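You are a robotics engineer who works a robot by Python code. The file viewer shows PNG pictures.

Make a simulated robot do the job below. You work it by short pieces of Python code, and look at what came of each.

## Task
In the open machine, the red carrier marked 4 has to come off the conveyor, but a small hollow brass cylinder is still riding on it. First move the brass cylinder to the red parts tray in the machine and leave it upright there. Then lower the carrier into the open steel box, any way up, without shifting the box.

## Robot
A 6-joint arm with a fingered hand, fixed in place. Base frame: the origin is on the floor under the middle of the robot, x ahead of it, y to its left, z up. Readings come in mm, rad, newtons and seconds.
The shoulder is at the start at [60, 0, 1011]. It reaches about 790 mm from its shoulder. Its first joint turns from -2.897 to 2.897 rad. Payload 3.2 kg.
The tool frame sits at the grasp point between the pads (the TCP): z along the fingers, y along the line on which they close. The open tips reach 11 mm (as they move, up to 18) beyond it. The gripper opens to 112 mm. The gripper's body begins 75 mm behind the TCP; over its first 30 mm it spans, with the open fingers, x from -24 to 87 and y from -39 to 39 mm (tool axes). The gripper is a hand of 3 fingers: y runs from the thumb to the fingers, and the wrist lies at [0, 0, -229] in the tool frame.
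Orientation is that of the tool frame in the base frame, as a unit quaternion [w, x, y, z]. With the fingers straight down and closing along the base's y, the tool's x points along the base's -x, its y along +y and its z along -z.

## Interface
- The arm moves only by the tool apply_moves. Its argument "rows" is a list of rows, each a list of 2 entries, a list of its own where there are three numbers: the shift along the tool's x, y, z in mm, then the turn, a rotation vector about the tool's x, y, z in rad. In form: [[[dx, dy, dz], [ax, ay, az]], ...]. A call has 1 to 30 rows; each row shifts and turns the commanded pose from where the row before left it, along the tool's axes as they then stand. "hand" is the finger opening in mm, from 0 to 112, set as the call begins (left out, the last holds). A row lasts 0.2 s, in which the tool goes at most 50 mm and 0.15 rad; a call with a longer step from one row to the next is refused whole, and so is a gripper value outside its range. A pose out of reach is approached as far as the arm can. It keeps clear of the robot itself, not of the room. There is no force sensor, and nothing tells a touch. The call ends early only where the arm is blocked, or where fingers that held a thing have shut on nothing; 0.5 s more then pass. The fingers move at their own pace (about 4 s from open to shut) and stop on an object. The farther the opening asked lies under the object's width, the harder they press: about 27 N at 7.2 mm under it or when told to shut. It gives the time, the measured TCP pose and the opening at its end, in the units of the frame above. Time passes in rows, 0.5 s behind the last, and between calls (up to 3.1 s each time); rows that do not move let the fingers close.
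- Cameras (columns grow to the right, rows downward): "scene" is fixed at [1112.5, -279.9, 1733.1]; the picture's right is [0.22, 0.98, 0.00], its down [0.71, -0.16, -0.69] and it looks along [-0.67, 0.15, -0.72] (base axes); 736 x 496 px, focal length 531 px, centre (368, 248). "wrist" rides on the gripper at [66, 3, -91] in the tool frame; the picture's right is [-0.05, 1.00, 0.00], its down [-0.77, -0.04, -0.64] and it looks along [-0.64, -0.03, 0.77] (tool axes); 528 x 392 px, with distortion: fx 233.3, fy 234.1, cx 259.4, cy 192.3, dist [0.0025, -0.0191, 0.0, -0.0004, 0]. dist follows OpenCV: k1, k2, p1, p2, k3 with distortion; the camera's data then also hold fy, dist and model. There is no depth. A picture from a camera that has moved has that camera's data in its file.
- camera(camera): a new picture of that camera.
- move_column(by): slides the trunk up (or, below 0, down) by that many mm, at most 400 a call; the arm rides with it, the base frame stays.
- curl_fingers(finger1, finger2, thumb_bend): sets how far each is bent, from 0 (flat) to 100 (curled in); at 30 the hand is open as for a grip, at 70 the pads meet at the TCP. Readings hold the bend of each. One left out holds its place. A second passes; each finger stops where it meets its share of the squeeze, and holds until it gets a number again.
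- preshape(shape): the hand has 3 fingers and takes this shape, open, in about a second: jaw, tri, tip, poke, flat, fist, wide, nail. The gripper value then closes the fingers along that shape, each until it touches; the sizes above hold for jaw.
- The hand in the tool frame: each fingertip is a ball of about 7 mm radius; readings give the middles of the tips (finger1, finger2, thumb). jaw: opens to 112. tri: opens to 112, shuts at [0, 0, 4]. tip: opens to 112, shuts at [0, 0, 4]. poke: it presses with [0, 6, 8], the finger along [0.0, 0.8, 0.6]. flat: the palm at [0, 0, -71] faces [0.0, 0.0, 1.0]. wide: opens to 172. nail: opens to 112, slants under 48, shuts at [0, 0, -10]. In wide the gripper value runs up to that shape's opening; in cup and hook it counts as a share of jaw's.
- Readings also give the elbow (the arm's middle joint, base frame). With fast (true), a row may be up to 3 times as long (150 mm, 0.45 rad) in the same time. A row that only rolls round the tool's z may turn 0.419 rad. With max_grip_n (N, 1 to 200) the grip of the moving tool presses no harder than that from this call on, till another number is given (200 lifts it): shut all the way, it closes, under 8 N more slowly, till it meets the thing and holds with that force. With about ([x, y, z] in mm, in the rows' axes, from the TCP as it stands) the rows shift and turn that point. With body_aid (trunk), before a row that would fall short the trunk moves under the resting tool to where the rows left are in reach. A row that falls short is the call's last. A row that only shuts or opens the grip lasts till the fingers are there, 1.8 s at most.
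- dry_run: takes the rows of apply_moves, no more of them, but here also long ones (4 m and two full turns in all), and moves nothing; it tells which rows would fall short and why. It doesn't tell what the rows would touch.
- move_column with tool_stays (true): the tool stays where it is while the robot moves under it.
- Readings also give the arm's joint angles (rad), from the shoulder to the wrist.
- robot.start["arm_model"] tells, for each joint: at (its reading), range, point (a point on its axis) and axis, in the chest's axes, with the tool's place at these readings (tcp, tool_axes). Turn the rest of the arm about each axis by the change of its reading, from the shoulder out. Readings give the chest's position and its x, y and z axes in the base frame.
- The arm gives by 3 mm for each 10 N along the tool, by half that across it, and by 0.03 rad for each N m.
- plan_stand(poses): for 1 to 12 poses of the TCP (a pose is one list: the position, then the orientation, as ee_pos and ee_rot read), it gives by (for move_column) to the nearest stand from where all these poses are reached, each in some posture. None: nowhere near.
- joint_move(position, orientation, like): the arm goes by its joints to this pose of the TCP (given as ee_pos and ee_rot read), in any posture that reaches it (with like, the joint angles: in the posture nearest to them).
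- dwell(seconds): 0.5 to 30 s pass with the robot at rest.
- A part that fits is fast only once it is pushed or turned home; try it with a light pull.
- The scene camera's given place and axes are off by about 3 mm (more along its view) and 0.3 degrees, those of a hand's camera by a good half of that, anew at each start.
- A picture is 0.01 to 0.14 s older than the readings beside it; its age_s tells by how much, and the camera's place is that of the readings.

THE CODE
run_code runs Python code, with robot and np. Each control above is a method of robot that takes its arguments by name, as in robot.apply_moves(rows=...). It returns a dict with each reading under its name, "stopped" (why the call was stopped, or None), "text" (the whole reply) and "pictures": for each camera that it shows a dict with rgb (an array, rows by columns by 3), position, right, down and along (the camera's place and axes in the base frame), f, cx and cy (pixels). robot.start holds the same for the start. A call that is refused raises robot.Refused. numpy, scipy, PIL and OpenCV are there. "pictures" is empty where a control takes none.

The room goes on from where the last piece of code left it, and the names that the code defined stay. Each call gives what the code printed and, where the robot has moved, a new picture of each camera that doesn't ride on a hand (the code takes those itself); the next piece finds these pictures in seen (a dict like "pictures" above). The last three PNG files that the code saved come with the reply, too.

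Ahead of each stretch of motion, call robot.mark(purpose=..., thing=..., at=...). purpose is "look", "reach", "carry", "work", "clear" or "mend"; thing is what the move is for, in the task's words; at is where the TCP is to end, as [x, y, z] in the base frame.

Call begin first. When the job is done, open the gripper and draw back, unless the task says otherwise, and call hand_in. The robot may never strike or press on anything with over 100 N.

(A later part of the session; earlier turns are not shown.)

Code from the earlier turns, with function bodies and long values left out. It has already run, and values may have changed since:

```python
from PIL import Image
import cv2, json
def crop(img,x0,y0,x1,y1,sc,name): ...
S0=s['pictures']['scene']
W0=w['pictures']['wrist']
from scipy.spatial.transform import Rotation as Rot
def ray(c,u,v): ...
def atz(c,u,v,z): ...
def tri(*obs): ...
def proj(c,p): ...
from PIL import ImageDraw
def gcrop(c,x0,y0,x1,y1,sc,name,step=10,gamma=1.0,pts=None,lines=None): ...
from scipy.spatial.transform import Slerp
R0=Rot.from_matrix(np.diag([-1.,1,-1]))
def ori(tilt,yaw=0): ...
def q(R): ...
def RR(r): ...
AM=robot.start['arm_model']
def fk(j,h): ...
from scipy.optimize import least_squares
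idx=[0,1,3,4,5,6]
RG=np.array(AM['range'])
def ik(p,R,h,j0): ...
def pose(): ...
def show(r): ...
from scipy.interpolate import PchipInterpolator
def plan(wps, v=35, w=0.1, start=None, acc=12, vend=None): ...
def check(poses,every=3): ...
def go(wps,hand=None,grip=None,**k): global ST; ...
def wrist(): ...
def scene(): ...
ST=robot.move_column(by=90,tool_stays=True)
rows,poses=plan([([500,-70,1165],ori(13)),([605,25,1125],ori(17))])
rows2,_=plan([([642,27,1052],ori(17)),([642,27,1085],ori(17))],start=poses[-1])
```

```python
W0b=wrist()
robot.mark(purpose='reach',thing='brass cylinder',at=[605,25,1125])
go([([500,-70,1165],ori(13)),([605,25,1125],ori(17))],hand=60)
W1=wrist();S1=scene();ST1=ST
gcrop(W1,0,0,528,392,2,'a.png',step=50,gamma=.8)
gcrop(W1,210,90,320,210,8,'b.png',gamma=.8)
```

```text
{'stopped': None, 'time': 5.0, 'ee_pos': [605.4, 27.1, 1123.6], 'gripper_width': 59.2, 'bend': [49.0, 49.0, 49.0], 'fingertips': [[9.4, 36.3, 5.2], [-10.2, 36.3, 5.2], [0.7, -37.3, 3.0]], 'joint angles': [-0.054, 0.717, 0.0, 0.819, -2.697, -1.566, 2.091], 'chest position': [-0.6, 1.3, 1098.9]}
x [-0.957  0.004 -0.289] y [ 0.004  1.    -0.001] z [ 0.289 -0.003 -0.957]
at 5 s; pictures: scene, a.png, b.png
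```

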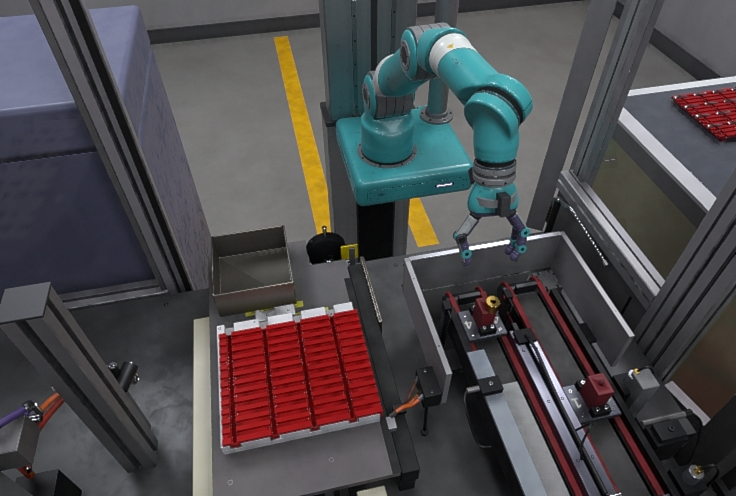

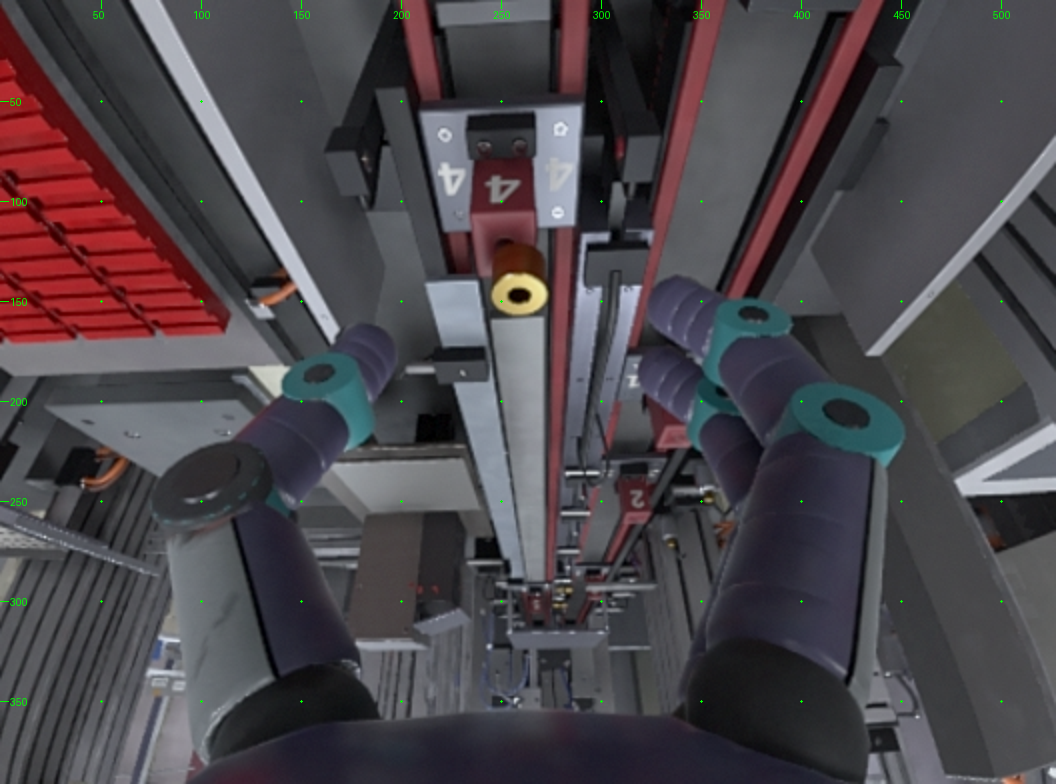

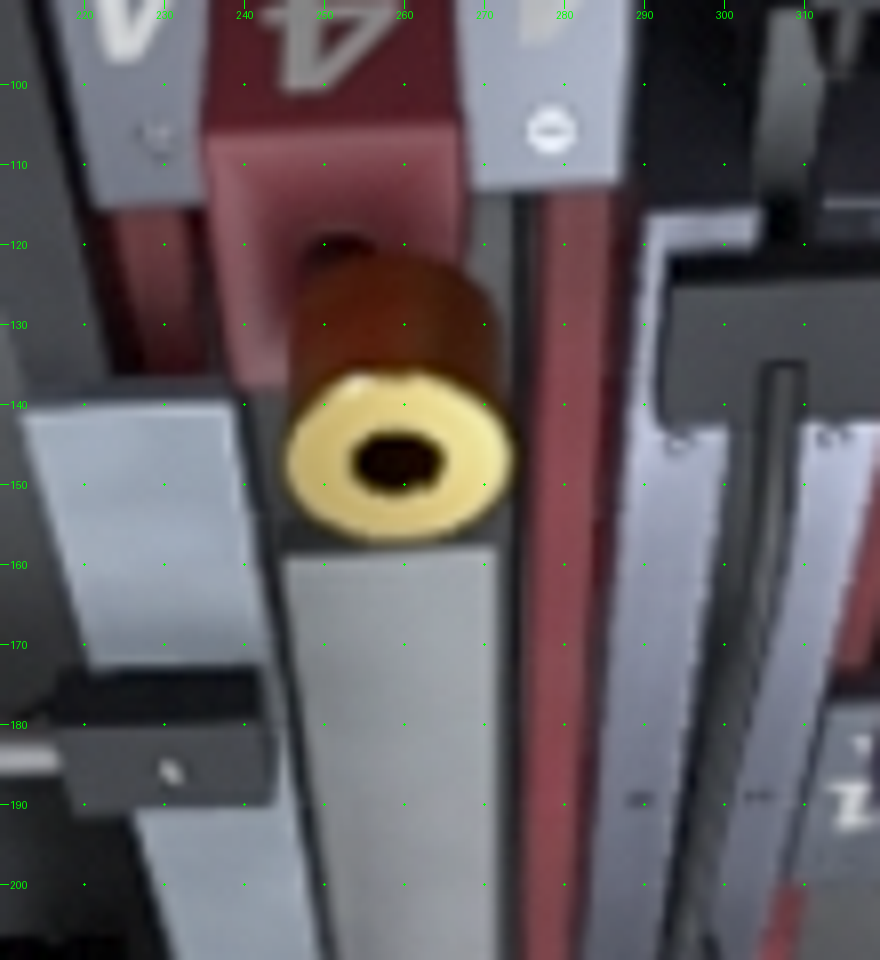

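```python
gcrop(W1,195,40,305,165,8,'a.png',gamma=.8)
gcrop(W1,0,50,130,180,8,'b.png',gamma=.8)
p,R=pose();tips=p+R.apply(np.array(ST['fingertips']))
print(tips.round(1),proj(W1,tips).round(1),proj(S1,tips).round(1))
gcrop(S1,445,205,540,275,10,'c.png',gamma=.7,pts=tips)
P={'cyl top':((492.6,301),(259.2,146.7)),
'blk -x-y':((475.3,298.3),(235,106)),
'blk +x-y':((482.5,313.3),(238,138)),
'plate -x-y':((457.5,312),(209.5,56)),
'plate +x-y':((469,340),(221.3,115.5)),
'plate +x+y':((507,332.5),(287,112.5)),
'screw -x-y':((464.4,315.9),(221.7,66.8)),
'screw +x-y':((472.4,335),(229,106.5)),
'screw +x+y':((499.7,328.3),(278.3,105.7)),
'tray +x+y':((382,412),(113.5,165)),
'wall end':((447,374.5),(166,171)),
}
for k,(a,b) in P.items(): print(k,tri((S0,*a),(W1,*b)))
```

```text
[[ 598.1   63.4 1115.9]
 [ 616.8   63.3 1121.5]
 [ 605.4  -10.2 1120.6]] [[337.9 150.8]
 [331.6 184.1]
 [185.7 174.9]] [[509.  254. ]
 [514.4 260.1]
 [467.1 262.7]]
cyl top (array([ 645.4,   25.5, 1064.4]), [0.7, 0.7])
blk -x-y (array([ 621.4,    8.8, 1046.3]), [0.1, 0.1])
blk +x-y (array([ 652.6,    8.2, 1046.4]), [1.2, 1.2])
plate -x-y (array([608.8, -11.7, 998.6]), [0.4, 0.4])
plate +x-y (array([666.7, -12.4, 998.1]), [0.9, 0.9])
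plate +x+y (array([666.8,  53.6, 998.5]), [1.3, 1.3])
screw -x-y (array([618.5,  -3.2, 997.9]), [0.9, 0.9])
screw +x-y (array([657.7,  -3.2, 996.8]), [1.1, 1.1])
screw +x+y (array([ 657.2,   44.5, 1000.1]), [1.1, 1.1])
tray +x+y (array([ 751. , -178.5,  981.7]), [0.1, 0.1])
wall end (array([ 727.3,  -80.1, 1019. ]), [8.0, 8.0])
at 5 s; pictures: a.png, b.png, c.png
```

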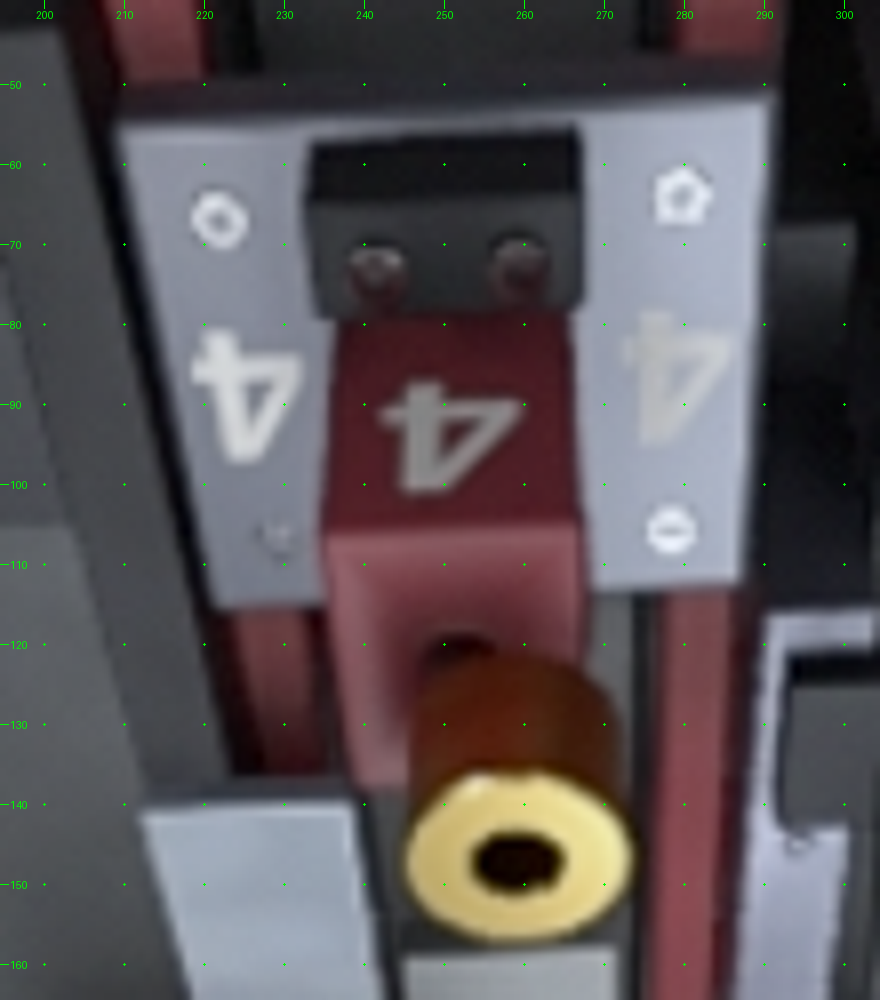

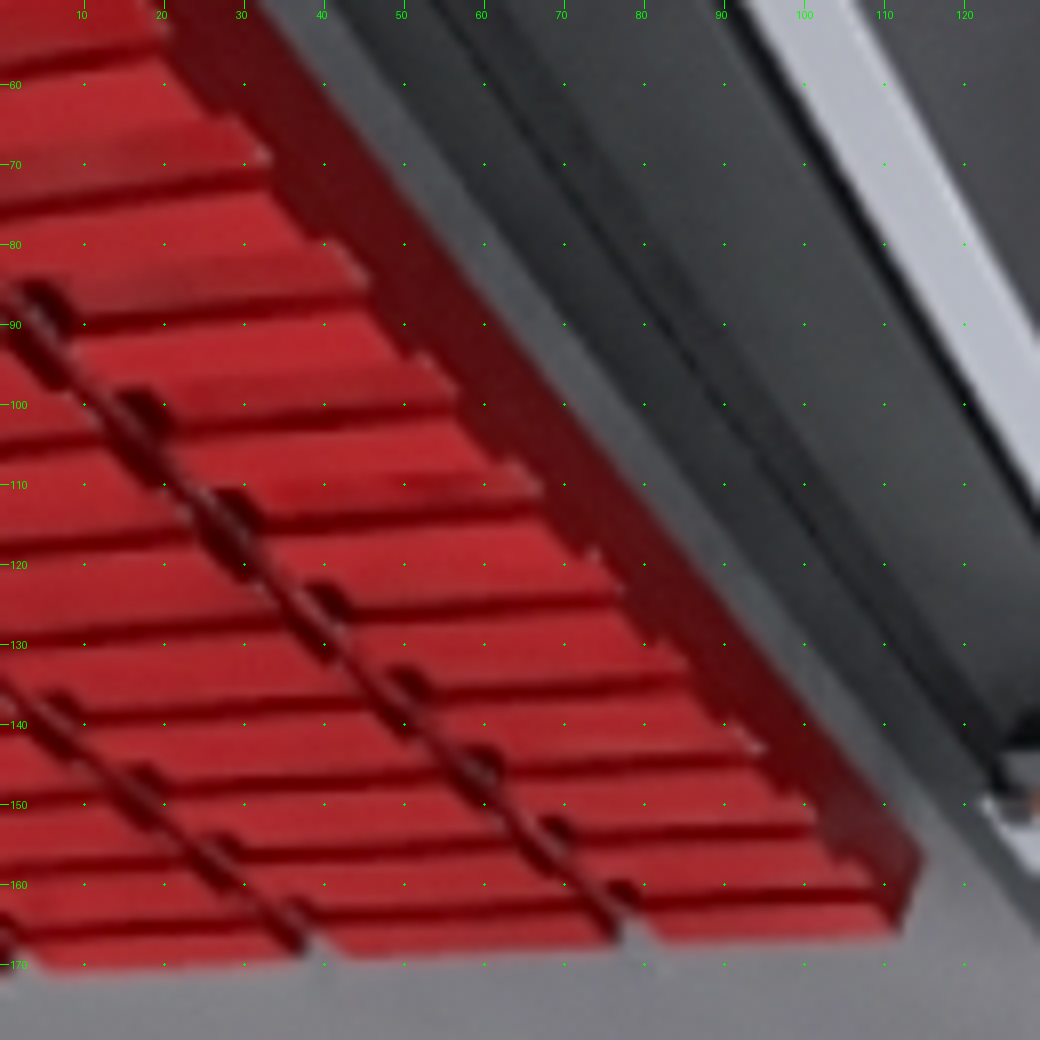

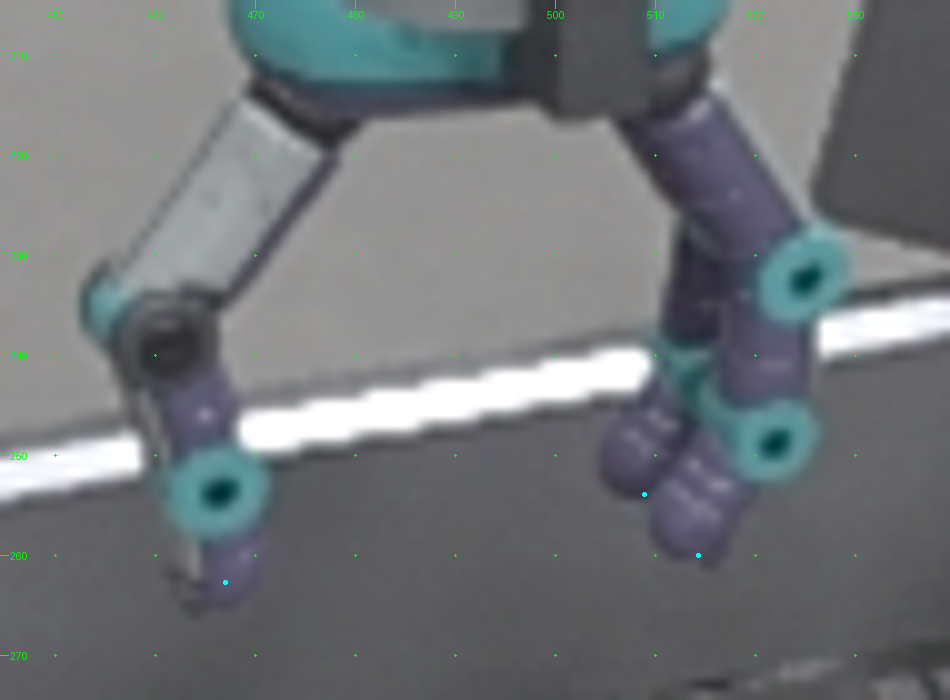

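```python
def circ(c,p,r):
    d=p-c['position'];d/=np.linalg.norm(d);a=np.cross(d,[0,0,1]);a/=np.linalg.norm(a);b=np.cross(d,a)
    return [p+r*(a*np.cos(t)+b*np.sin(t)) for t in np.linspace(0,2*np.pi,40)]
def tipsof(r): return np.array(r['ee_pos'])+RR(r).apply(np.array(r['fingertips']))
gcrop(W1,150,120,370,220,5,'a.png',gamma=.7,lines=[circ(W1,t,7) for t in tips])
gcrop(S1,450,230,535,275,13,'b.png',gamma=.7,lines=[circ(S1,t,7) for t in tips])
gcrop(S0,238,110,338,160,11,'c.png',gamma=.7,lines=[circ(S0,t,7) for t in tipsof(robot.start)])
print('tray corner W0/W1',tri((W0,297,274.5),(W1,111.8,166.3)),'S/W1',tri((S0,382,412),(W1,111.8,166.3)))
print('wall far end W0/W1',tri((W0,487.5,285),(W1,436.5,176.5)),'S/W1',tri((S0,632.5,335),(W1,436.5,176.5)))
```

```text
tray corner W0/W1 (array([ 750.1, -179.4,  985.1]), [0.4, 0.4]) S/W1 (array([ 751.4, -179.4,  983.7]), [1.0, 1.0])
wall far end W0/W1 (array([ 739. ,  225.7, 1031.2]), [0.4, 0.4]) S/W1 (array([ 736.8,  226.7, 1033.9]), [2.8, 2.8])
at 5 s; pictures: a.png, b.png, c.png
```

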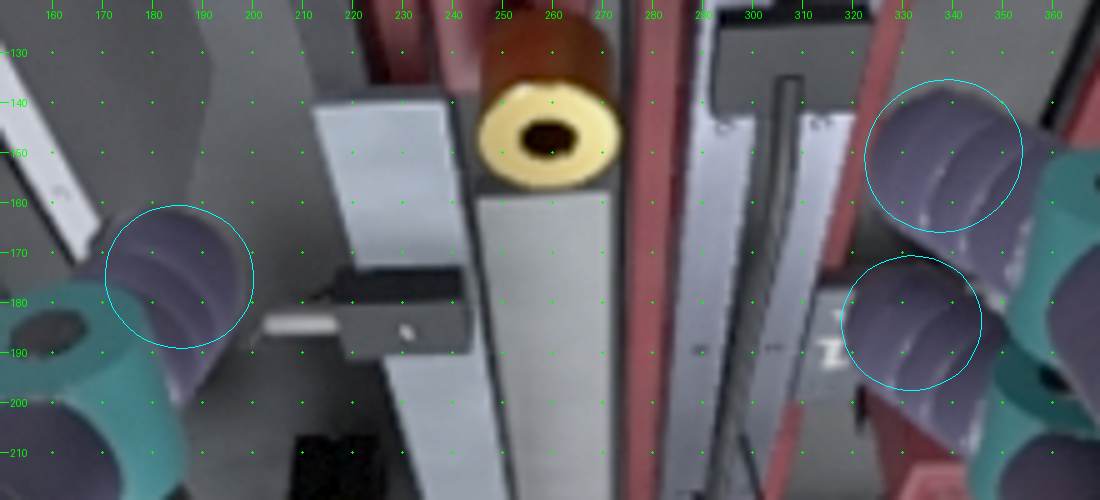

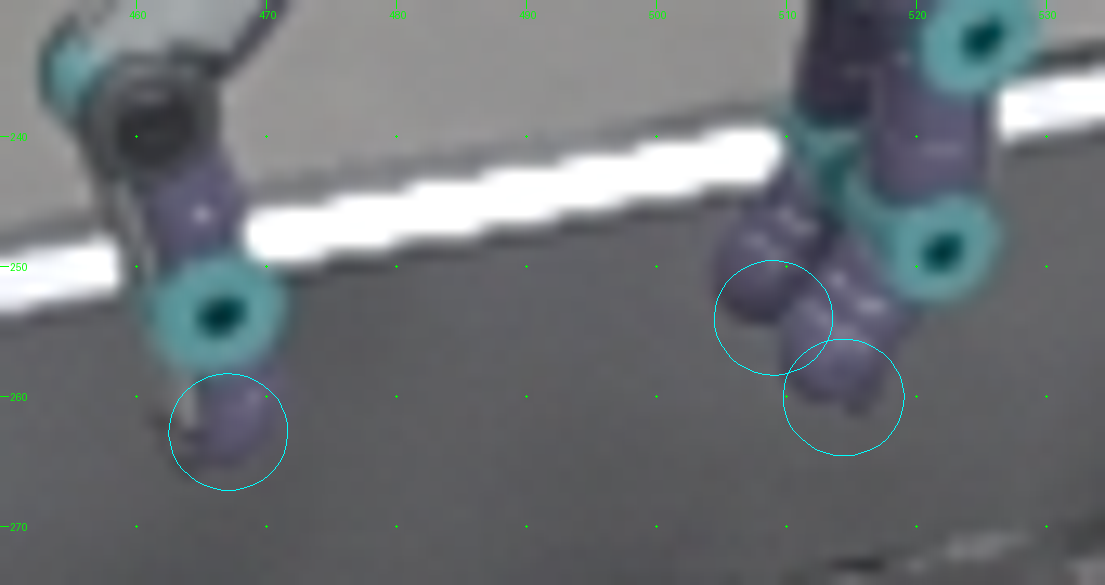

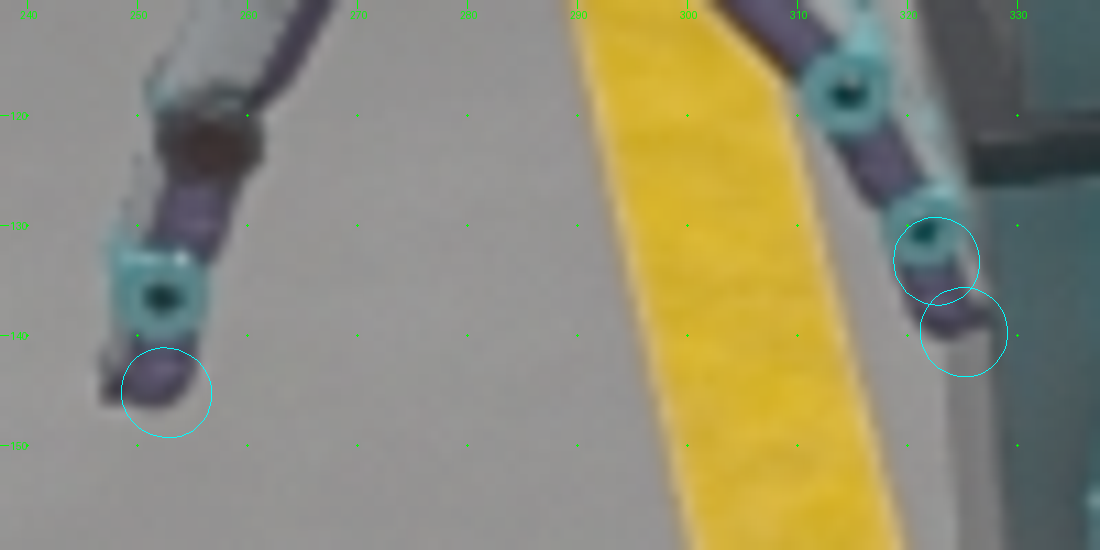

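```python
robot.mark(purpose='reach',thing='brass cylinder',at=[644,26,1090])
go([([644,26,1090],ori(17))],hand=46,v=20,acc=8)
W2=wrist();S2=scene();ST2=ST
gcrop(W2,180,0,340,170,6,'a.png',gamma=.8)
gcrop(S2,455,255,540,345,11,'b.png',gamma=.7,lines=[circ(S2,t,7) for t in tipsof(ST)])
```

```text
{'stopped': None, 'time': 6.4, 'ee_pos': [643.0, 25.4, 1091.7], 'gripper_width': 45.6, 'bend': [54.0, 54.0, 54.0], 'fingertips': [[9.8, 29.0, 3.7], [-9.4, 30.1, 4.8], [-0.2, -30.0, 4.6]], 'joint angles': [-0.049, 0.965, 0.0, 0.476, -2.648, -1.681, 2.131], 'chest position': [0.0, 0.1, 1101.6]}
x [-0.955  0.    -0.297] y [0. 1. 0.] z [ 0.297  0.    -0.955]
at 6 s; pictures: scene, a.png, b.png
```

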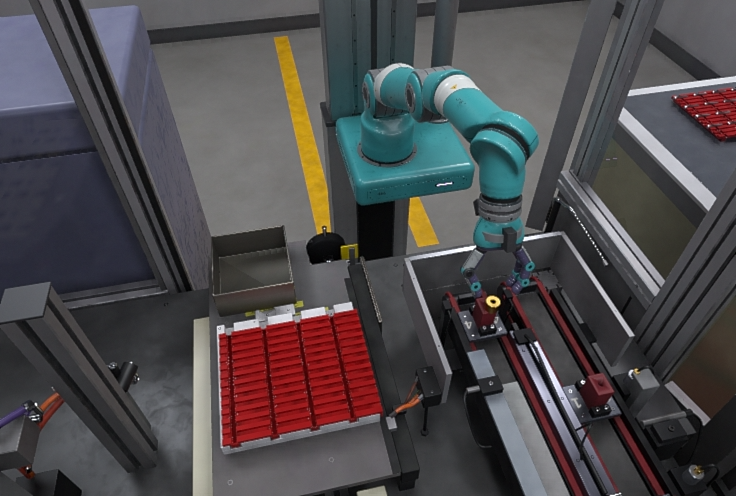

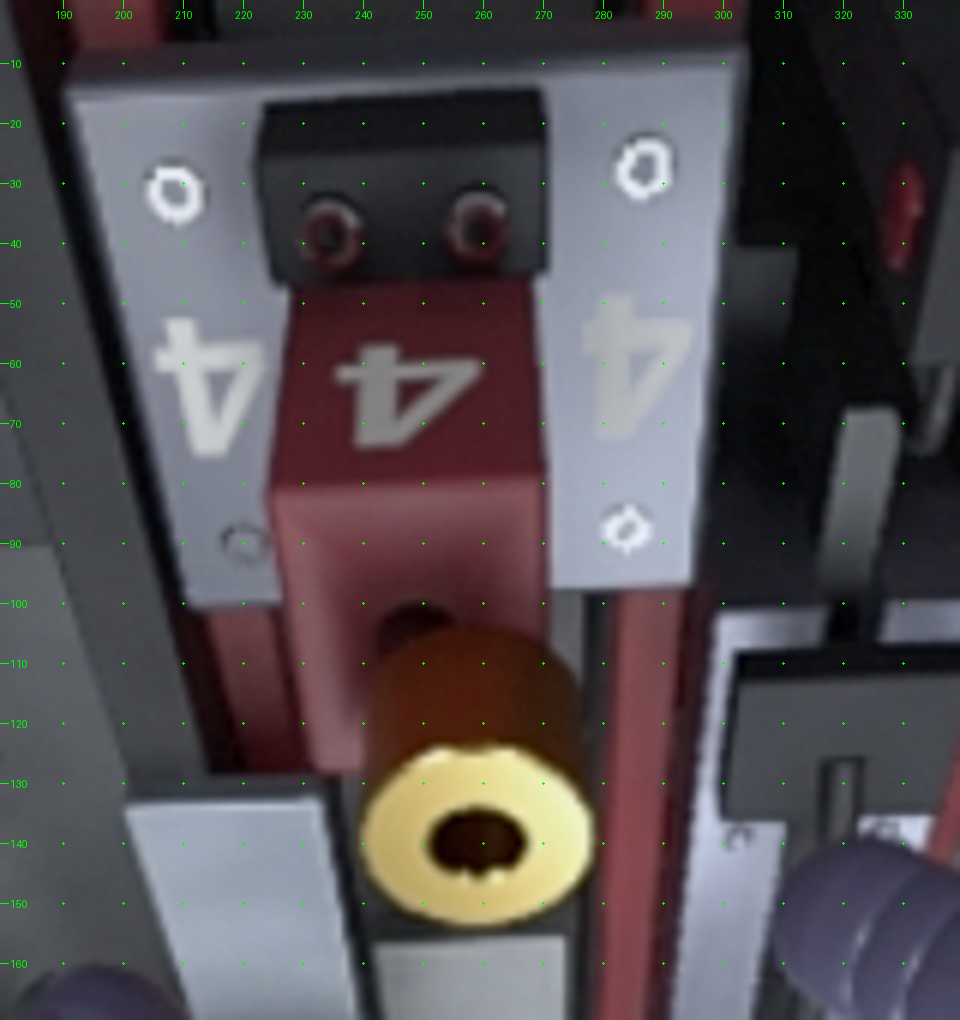

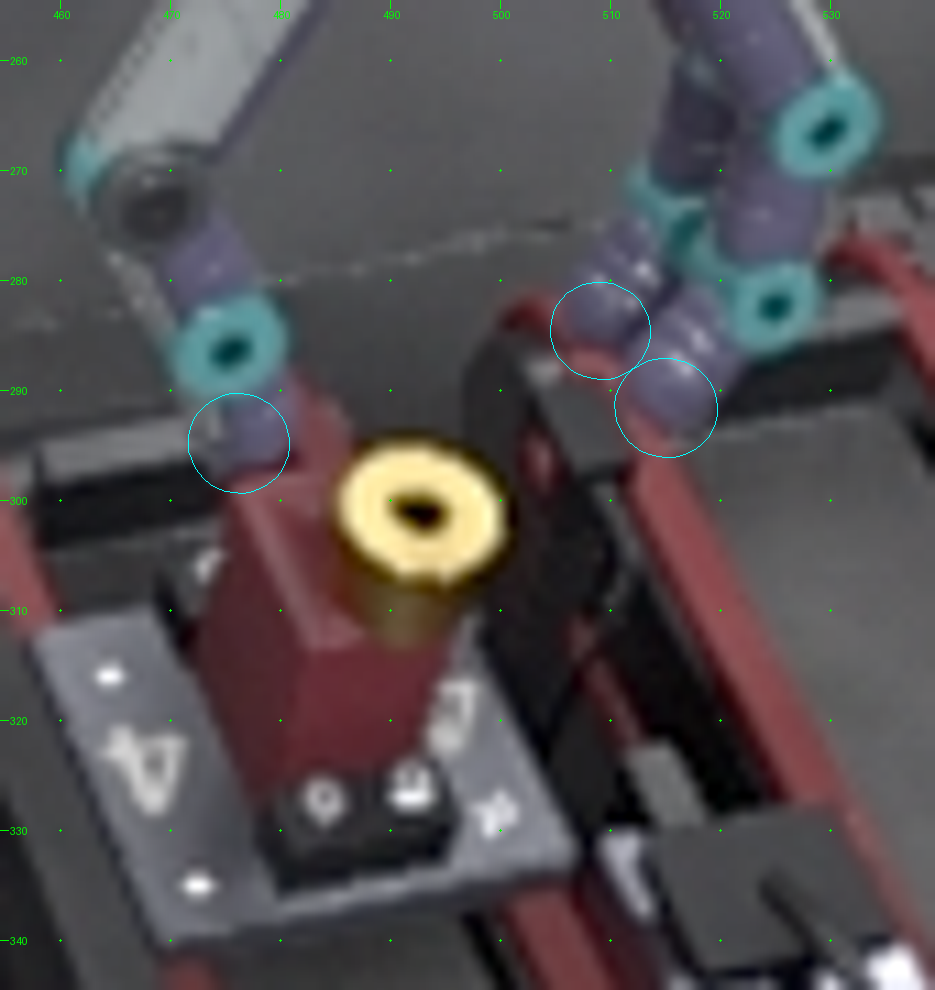

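```python
def fix(c,st,h=1101):
    c=dict(c);c['position']=c['position']-(np.array(st['chest position'])-[0,0,h]);return c
W0c,W1c,W2c=fix(W0,robot.start,1011),fix(W1,ST1),fix(W2,ST2)
for W,st in((W0,robot.start),(W1,ST1),(W2,ST2)): print(RR(st).inv().apply(W['position']-st['ee_pos']).round(2),RR(st).inv().apply(W['along']).round(4))
def sfix(c): c=dict(c);c['cy']=246.0;c['cx']=367.7;return c
Sc=sfix(S0)
P={'cyl top':((492.6,301),(259.2,146.9),(259,139.7)),
'blk -x-y':((475.3,298.3),(235,106),(224.7,80.7)),
'blk +x-y':((482.5,313.3),(238,138),(230.7,128)),
'plate -x-y':((457.5,312),(209,55),(190.5,14.5)),
'plate +x-y':((469,340),(221.3,115.5),(210.7,100.7)),
'plate +x+y':((507,332.5),(287,112.5),(295,96.7)),
'screw -x-y':((464.4,315.9),(221.9,67),(208.6,31.6)),
'screw +x-y':((472.4,335),(229,106.5),(220.3,90)),
'screw +x+y':((499.7,328.3),(278.3,105.7),(283.8,87.5)),}
for k,(a,b,c) in P.items(): print(k,'WW',tri((W1c,*b),(W2c,*c)),'SW1',tri((Sc,*a),(W1c,*b)),'SW2',tri((Sc,*a),(W2c,*c)))
print(atz(W2c,240,139.5,1063),atz(W2c,278.2,139,1063),atz(W2c,270.2,78.5,1045))
def hc(c,r,z): return [[c[0]+r*np.cos(t),c[1]+r*np.sin(t),z] for t in np.linspace(0,2*np.pi,50)]
c=tri((Sc,492.6,301),(W2c,259,139.7))[0]
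gcrop(W2c,210,70,310,170,9,'a.png',gamma=.7,lines=[hc(c,11,c[2]),hc(c,11,c[2]-18)])
```

```text
[ 67.39   3.05 -92.51] [-0.6349 -0.0315  0.772 ]
[ 65.64   1.93 -91.26] [-0.6359 -0.028   0.7713]
[ 65.89   4.2  -90.61] [-0.634  -0.0313  0.7725]
cyl top WW (array([ 548.8,   28.4, 1162.6]), [1.3, 1.3]) SW1 (array([ 648.9,   24.4, 1063.9]), [1.0, 1.0]) SW2 (array([ 647. ,   26.5, 1061. ]), [0.2, 0.2])
blk -x-y WW (array([ 610.4,   11.5, 1063.3]), [1.9, 1.9]) SW1 (array([ 624.5,    7.7, 1045.2]), [0.7, 0.7]) SW2 (array([ 622.4,    9.7, 1041.9]), [0.0, 0.0])
blk +x-y WW (array([ 639.8,    9.6, 1060.3]), [2.2, 2.2]) SW1 (array([ 655.9,    6.9, 1045.9]), [1.7, 1.7]) SW2 (array([ 653.9,    9.1, 1042.7]), [0.9, 0.9])
plate -x-y WW (array([ 604.5,  -10.2, 1007.6]), [1.9, 1.9]) SW1 (array([611.1, -13. , 996.7]), [1.6, 1.6]) SW2 (array([609.1, -11.1, 993.3]), [0.9, 0.9])
plate +x-y WW (array([ 655.2,   -9.6, 1013.2]), [2.2, 2.2]) SW1 (array([669.8, -13.7, 997.4]), [1.6, 1.6]) SW2 (array([667.7, -11.7, 993.7]), [1.0, 1.0])
plate +x+y WW (array([ 622.7,   44.6, 1057.8]), [0.3, 0.3]) SW1 (array([669.9,  52.9, 997.4]), [1.5, 1.5]) SW2 (array([667.7,  55.4, 993.7]), [0.7, 0.7])
screw -x-y WW (array([ 6.1030e+02, -7.0000e-01,  1.0152e+03]), [1.9, 1.9]) SW1 (array([621.5,  -4.3, 996.6]), [1.7, 1.7]) SW2 (array([619.1,  -2.3, 992.8]), [1.1, 1.1])
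screw +x-y WW (array([ 649.7,   -2. , 1008.9]), [1.9, 1.9]) SW1 (array([660.8,  -4.4, 995.9]), [1.7, 1.7]) SW2 (array([659.3,  -2.5, 993. ]), [0.9, 0.9])
screw +x+y WW (array([ 621.5,   39.2, 1051.5]), [0.7, 0.7]) SW1 (array([660.3,  43.7, 999. ]), [1.4, 1.4]) SW2 (array([658.2,  46. , 995.4]), [0.7, 0.7])
[ 644.1410756    15.87917878 1063.        ] [ 645.03187217   36.93023423 1063.        ] [ 620.66369     33.4361016 1045.       ]
at 6 s; pictures: a.png
```

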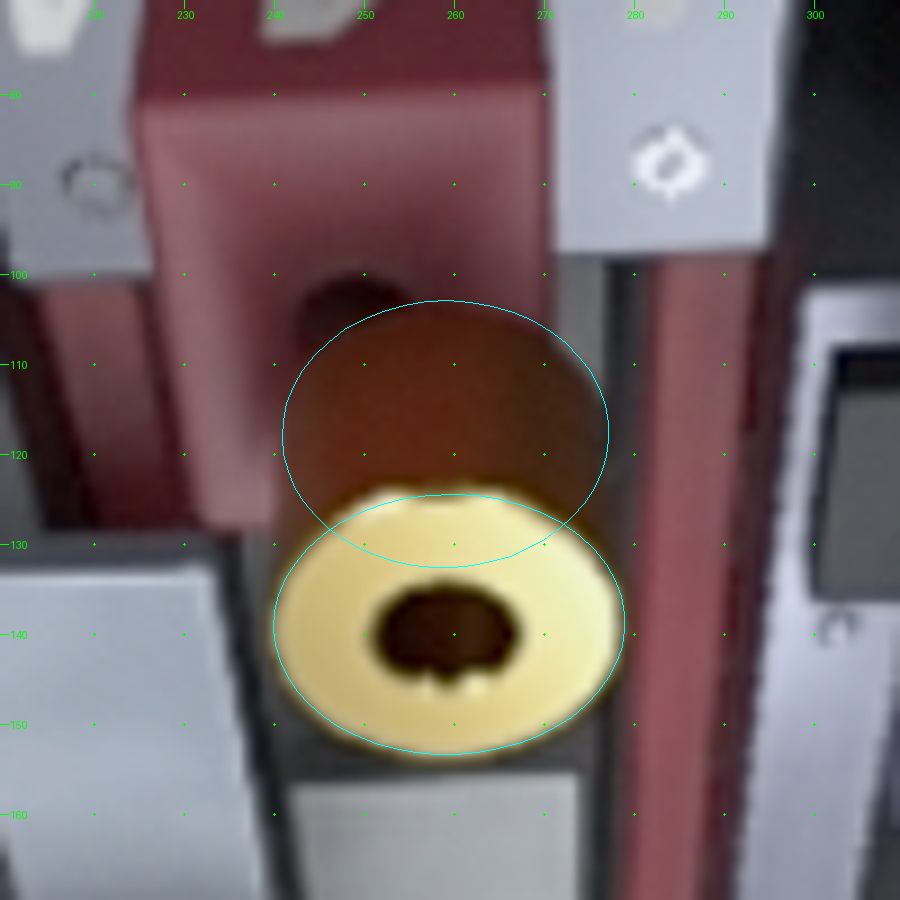

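```python
for k,(a,b,c) in P.items(): print(k,'WW',tri((W1,*b),(W2,*c)),'SW1',tri((Sc,*a),(W1,*b)),'SW2',tri((Sc,*a),(W2,*c)))
def camR(W): return Rot.from_matrix(np.stack([W['right'],W['down'],W['along']],1))
prs=[(W0,robot.start),(W1,ST1),(W2,ST2)]
Rtc=Rot.concatenate([RR(st).inv()*camR(W) for W,st in prs]).mean()
ptc=np.mean([RR(st).inv().apply(W['position']-st['ee_pos']) for W,st in prs],0)
def tcp(W):
    R=camR(W)*Rtc.inv();return W['position']-R.apply(ptc),R
for W in (W0,W0b,W1,W2): print(tcp(W)[0].round(1),tcp(W)[1].as_matrix()[:,2].round(4))
```

```text
cyl top WW (array([ 618.9,   26.6, 1090.5]), [0.7, 0.7]) SW1 (array([ 647.8,   25.5, 1062.2]), [0.7, 0.7]) SW2 (array([ 647.2,   26.5, 1061.3]), [0.1, 0.1])
blk -x-y WW (array([ 618.3,   10.2, 1050. ]), [0.9, 0.9]) SW1 (array([ 623.5,    8.7, 1043.6]), [0.3, 0.3]) SW2 (array([ 622.6,    9.7, 1042.2]), [0.1, 0.1])
blk +x-y WW (array([ 654.2,    7.5, 1043.2]), [1.0, 1.0]) SW1 (array([ 654.8,    8. , 1044.1]), [1.4, 1.4]) SW2 (array([ 654.1,    9. , 1043. ]), [0.8, 0.8])
plate -x-y WW (array([ 606.9,  -11.1, 1000. ]), [0.9, 0.9]) SW1 (array([610.1, -12. , 995. ]), [1.2, 1.2]) SW2 (array([609.2, -11.1, 993.5]), [0.9, 0.9])
plate +x-y WW (array([ 663. ,  -11.6, 1001.4]), [1.0, 1.0]) SW1 (array([668.8, -12.7, 995.6]), [1.3, 1.3]) SW2 (array([667.9, -11.7, 994. ]), [0.9, 0.9])
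plate +x+y WW (array([ 644.4,   49.4, 1027. ]), [0.5, 0.5]) SW1 (array([668.9,  53.9, 995.7]), [1.2, 1.2]) SW2 (array([667.9,  55.4, 994. ]), [0.6, 0.6])
screw -x-y WW (array([ 614.3,   -1.8, 1005. ]), [0.9, 0.9]) SW1 (array([620.5,  -3.3, 994.9]), [1.3, 1.3]) SW2 (array([619.2,  -2.3, 993. ]), [1.0, 1.0])
screw +x-y WW (array([659.8,  -4.1, 992.7]), [0.8, 0.8]) SW1 (array([659.8,  -3.4, 994.1]), [1.4, 1.4]) SW2 (array([659.5,  -2.5, 993.3]), [0.8, 0.8])
screw +x+y WW (array([ 641.2,   42.4, 1021.7]), [0.6, 0.6]) SW1 (array([659.3,  44.8, 997.3]), [1.1, 1.1]) SW2 (array([658.4,  46. , 995.7]), [0.6, 0.6])
[ 318.  -247.1 1193.8] [-1.0e-04 -3.5e-03 -1.0e+00]
[ 316.3 -248.1 1192.6] [-0.     -0.0019 -1.    ]
[ 606.2   26.2 1123.7] [ 2.901e-01 -7.000e-04 -9.570e-01]
[ 643.6   26.4 1090.9] [ 2.955e-01 -3.000e-04 -9.554e-01]
at 6 s; pictures: none, as the robot has not moved
```

```python
CP=(np.array([643.4,25.6,1091.2]),ori(17.2))
def pose(): return CP
def go(wps,hand=None,grip=None,pre=0,**k):
    global ST,CP
    rows,ps=plan(wps,**k);a={}
    if hand is not None:a['hand']=hand
    if grip is not None:a['max_grip_n']=grip
    ST=robot.apply_moves(rows=[[[0,0,0],[0,0,0]]]*pre+rows,**a);show(ST)
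    CP=ps[-1]
    print('reading - aim',(np.array(ST['ee_pos'])-CP[0]).round(1),(RR(ST)*CP[1].inv()).as_rotvec().round(3))
    return ST
robot.mark(purpose='reach',thing='brass cylinder',at=[646.2,26.3,1058.5])
go([([646.2,26.3,1058.5],ori(17.2))],v=12,acc=6)
W3=wrist();S3=sfix(scene());ST3=ST
c=np.array([647.4,26,1061.6])
gcrop(W3,160,70,360,240,5,'a.png',gamma=.8,lines=[hc(c,11,c[2]),hc(c,11,c[2]-18)])
gcrop(S3,455,265,540,345,11,'b.png',gamma=.7)
```

```text
{'stopped': None, 'time': 7.6, 'ee_pos': [647.2, 25.3, 1059.5], 'gripper_width': 46.1, 'bend': [54.0, 54.0, 54.0], 'fingertips': [[10.5, 30.1, 4.0], [-9.4, 30.1, 4.8], [-0.4, -30.8, 4.2]], 'joint angles': [-0.049, 0.93, 0.0, 0.667, -2.728, -1.475, 2.042], 'chest position': [0.0, 0.0, 1101.6]}
x [-0.956 -0.006 -0.295] y [-0.006  1.     0.001] z [ 0.295  0.003 -0.956]
reading - aim [ 1. -1.  1.] [0.001 0.001 0.006]
at 8 s; pictures: scene, a.png, b.png
```

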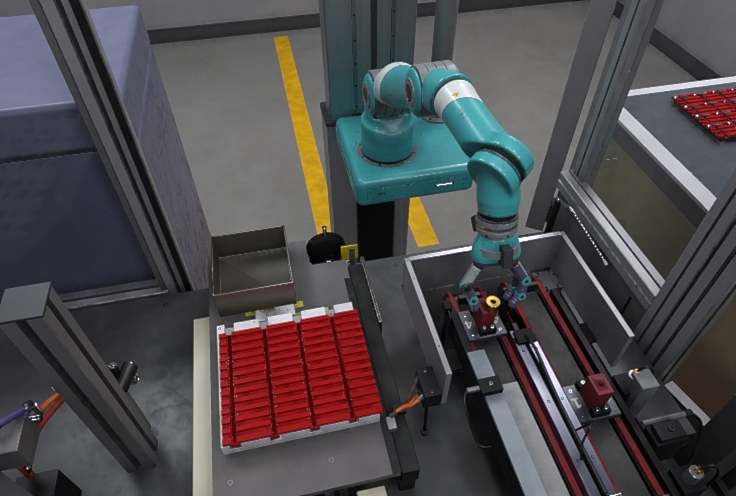

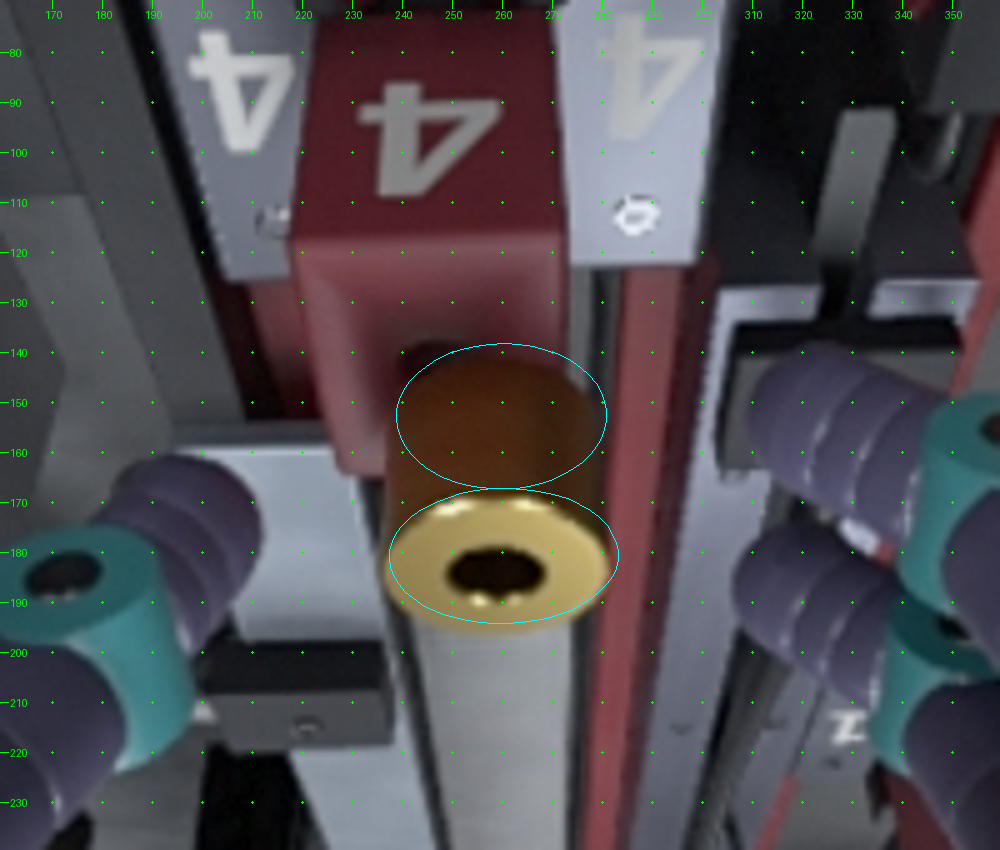

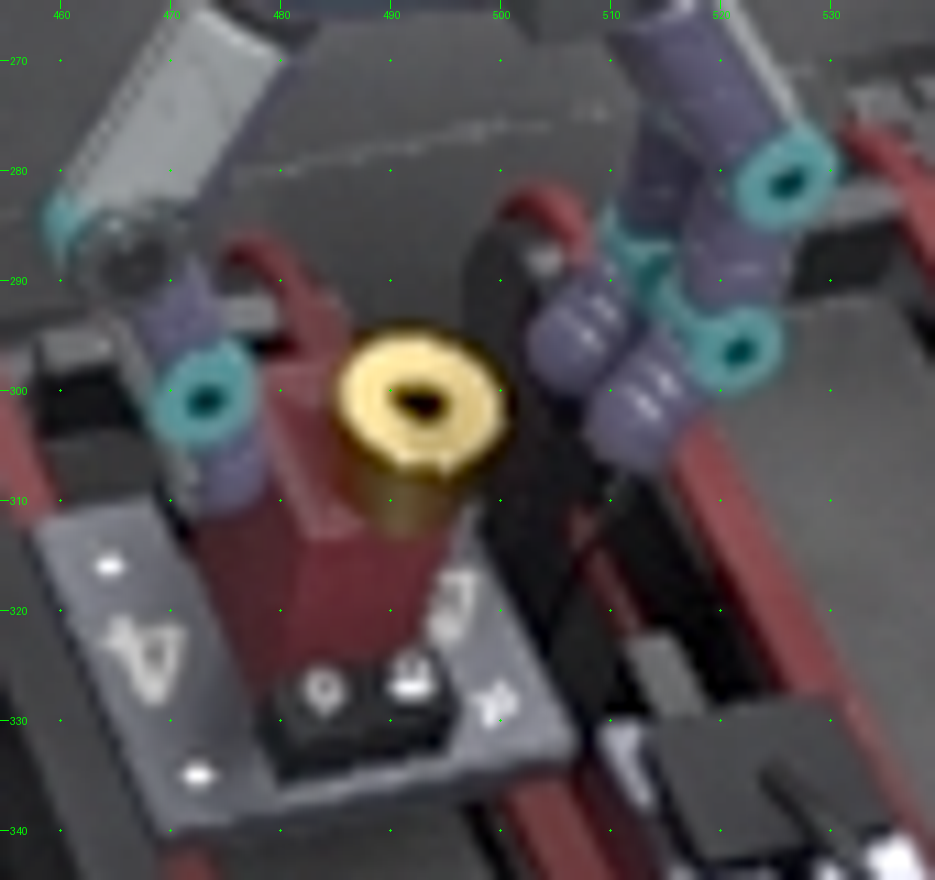

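```python
Z=[[0,0,0],[0,0,0]]
ST=robot.apply_moves(rows=[Z],hand=0,max_grip_n=10);show(ST)
W4=wrist();S4=sfix(scene());ST4=ST
gcrop(W4,160,70,360,240,5,'a.png',gamma=.8)
gcrop(S4,455,265,540,345,11,'b.png',gamma=.7)
```

```text
{'stopped': None, 'time': 9.9, 'ee_pos': [647.0, 25.5, 1059.7], 'gripper_width': 14.9, 'bend': [66.0, 65.0, 64.0], 'fingertips': [[9.6, 13.0, 5.3], [-10.2, 14.4, 3.8], [0.1, -15.3, 2.6]], 'joint angles': [-0.049, 0.93, 0.0, 0.668, -2.728, -1.477, 2.042], 'chest position': [0.0, 0.1, 1101.6]}
x [-0.956 -0.006 -0.295] y [-0.006  1.     0.001] z [ 0.295  0.003 -0.956]
at 10 s; pictures: scene, a.png, b.png
```

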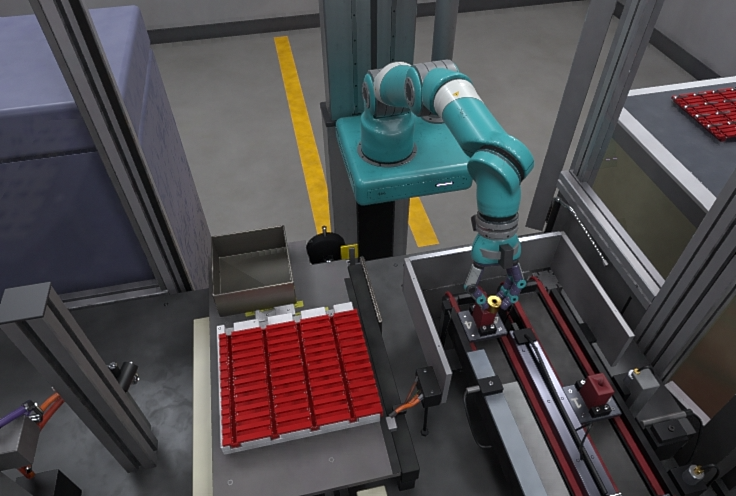

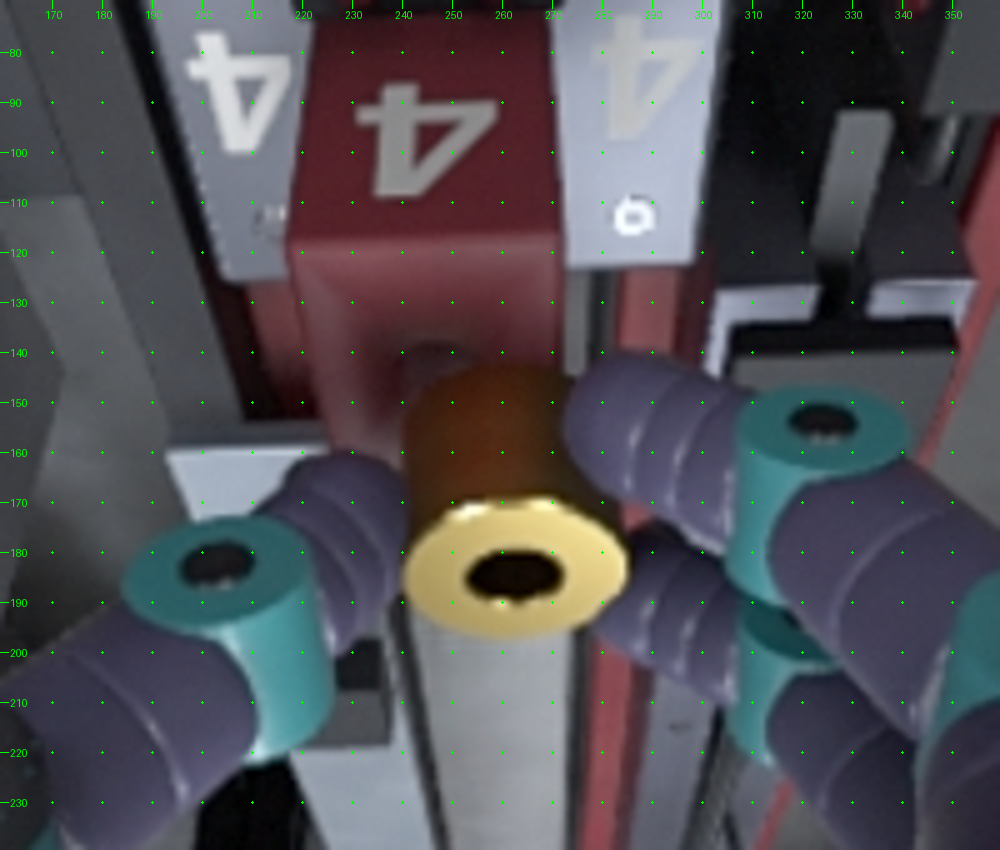

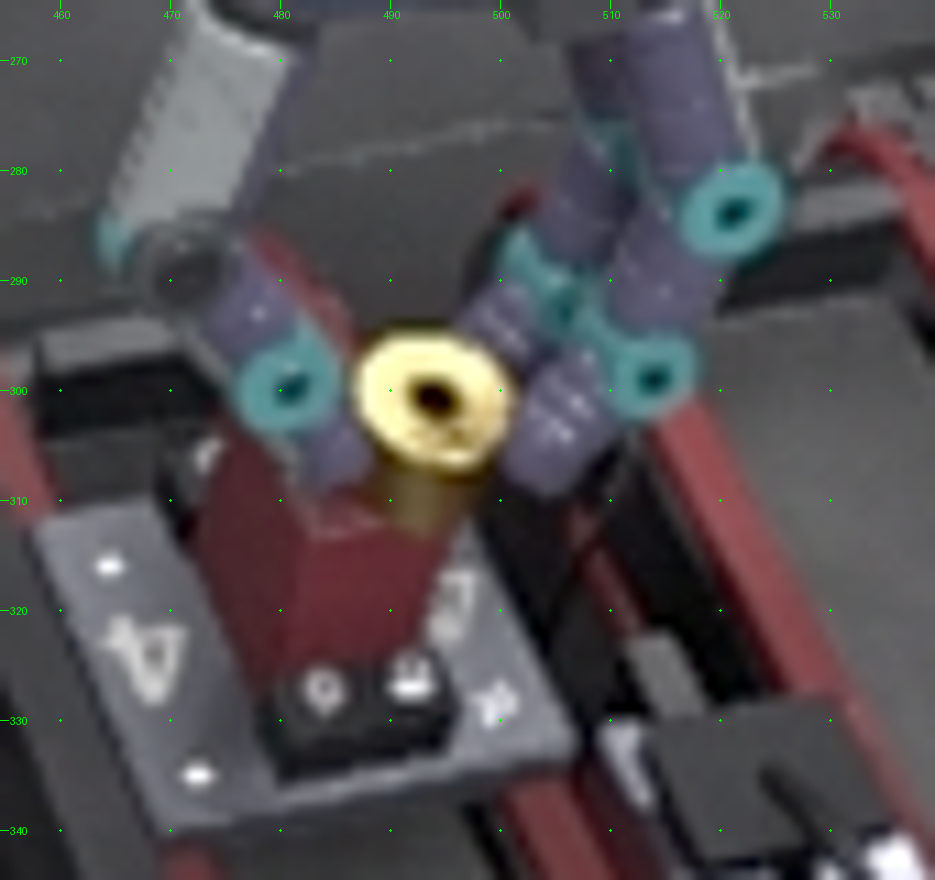

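```python
from scipy.ndimage import map_coordinates
def rect(c,x0,x1,y0,y1,z,sc=4):
    xs=np.arange(x0,x1,1/sc);ys=np.arange(y0,y1,1/sc);Y,X=np.meshgrid(ys,xs)
    uv=proj(c,np.stack([X.ravel(),Y.ravel(),np.full(X.size,z)],1))
    im=cv2.remap(c['rgb'],uv[:,0].reshape(X.shape).astype('f4'),uv[:,1].reshape(X.shape).astype('f4'),cv2.INTER_CUBIC)
    im=Image.fromarray(im);d=ImageDraw.Draw(im)
    for x in range((x0//10+1)*10,x1,10): d.line([0,(x-x0)*sc,10,(x-x0)*sc],fill=(0,255,0));d.text((12,(x-x0)*sc-5),str(x),fill=(0,255,0))
    for y in range((y0//20+1)*20,y1,20): d.line([(y-y0)*sc,0,(y-y0)*sc,10],fill=(0,255,0));d.text(((y-y0)*sc-10,12),str(y),fill=(0,255,0))
    return np.array(im)
Image.fromarray(np.hstack([rect(c,530,770,-295,-170,982) for c in (Sc,W0,W1)])).save('a.png')
def aty(c,u,v,y):
    o,d=ray(c,u,v); return (o+d*(y-o[1])/d[1]).round(1)
for uv in [(33.3,70.5),(32,73.3),(38,79.5),(45.5,85.3),(44,88),(50,94),(111.8,166.3)]: print(uv,aty(W1,*uv,-179))
wps=[([643,24,1082],ori(17.2)),([620,-80,1082],ori(17.2,-9)),([596,-200,1058],ori(17.2,-19)),([586,-254,1028],ori(17.2,-24))]
rows,ps=plan(wps,v=30,acc=8);check(ps,2);print(robot.dry_run(rows=rows)['text'])
```

```text
(33.3, 70.5) [ 617.3 -179.   982.1]
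(32, 73.3) [ 618.  -179.   985.5]
(38, 79.5) [ 624.8 -179.   984.6]
(45.5, 85.3) [ 632.5 -179.   981.9]
(44, 88) [ 633.  -179.   985.6]
(50, 94) [ 640.2 -179.   984.6]
(111.8, 166.3) [ 749.5 -179.   985.1]
0 [ 645.   26. 1068.] [-0.05  0.93  0.    0.64 -2.71 -1.52  2.07] 0.0
2 [ 639.   14. 1082.] [-0.03  0.89  0.    0.66 -2.71 -1.54  2.09] 0.0
4 [ 626.  -48. 1082.] [ 0.08  0.81  0.    0.81 -2.74 -1.44  2.02] 0.0
6 [ 614. -108. 1080.] [ 0.19  0.79  0.    0.86 -2.74 -1.41  1.98] 0.0
8 [ 603. -163. 1069.] [ 0.29  0.8   0.    0.88 -2.75 -1.37  1.94] 0.0
10 [ 593. -215. 1052.] [ 0.39  0.85  0.    0.86 -2.75 -1.34  1.91] 0.0
12 [ 587. -248. 1032.] [ 0.44  0.89  0.    0.85 -2.77 -1.3   1.9 ] 0.0
13 [ 586. -254. 1028.] [ 0.45  0.9   0.    0.84 -2.77 -1.29  1.89] 0.0
every row is in reach
fingertips at the last pose, as now bent (base frame): [[585.0, -240.0, 1020.0], [603.0, -246.0, 1027.0], [582.0, -269.0, 1025.0]]
at 10 s; pictures: scene, a.png
```

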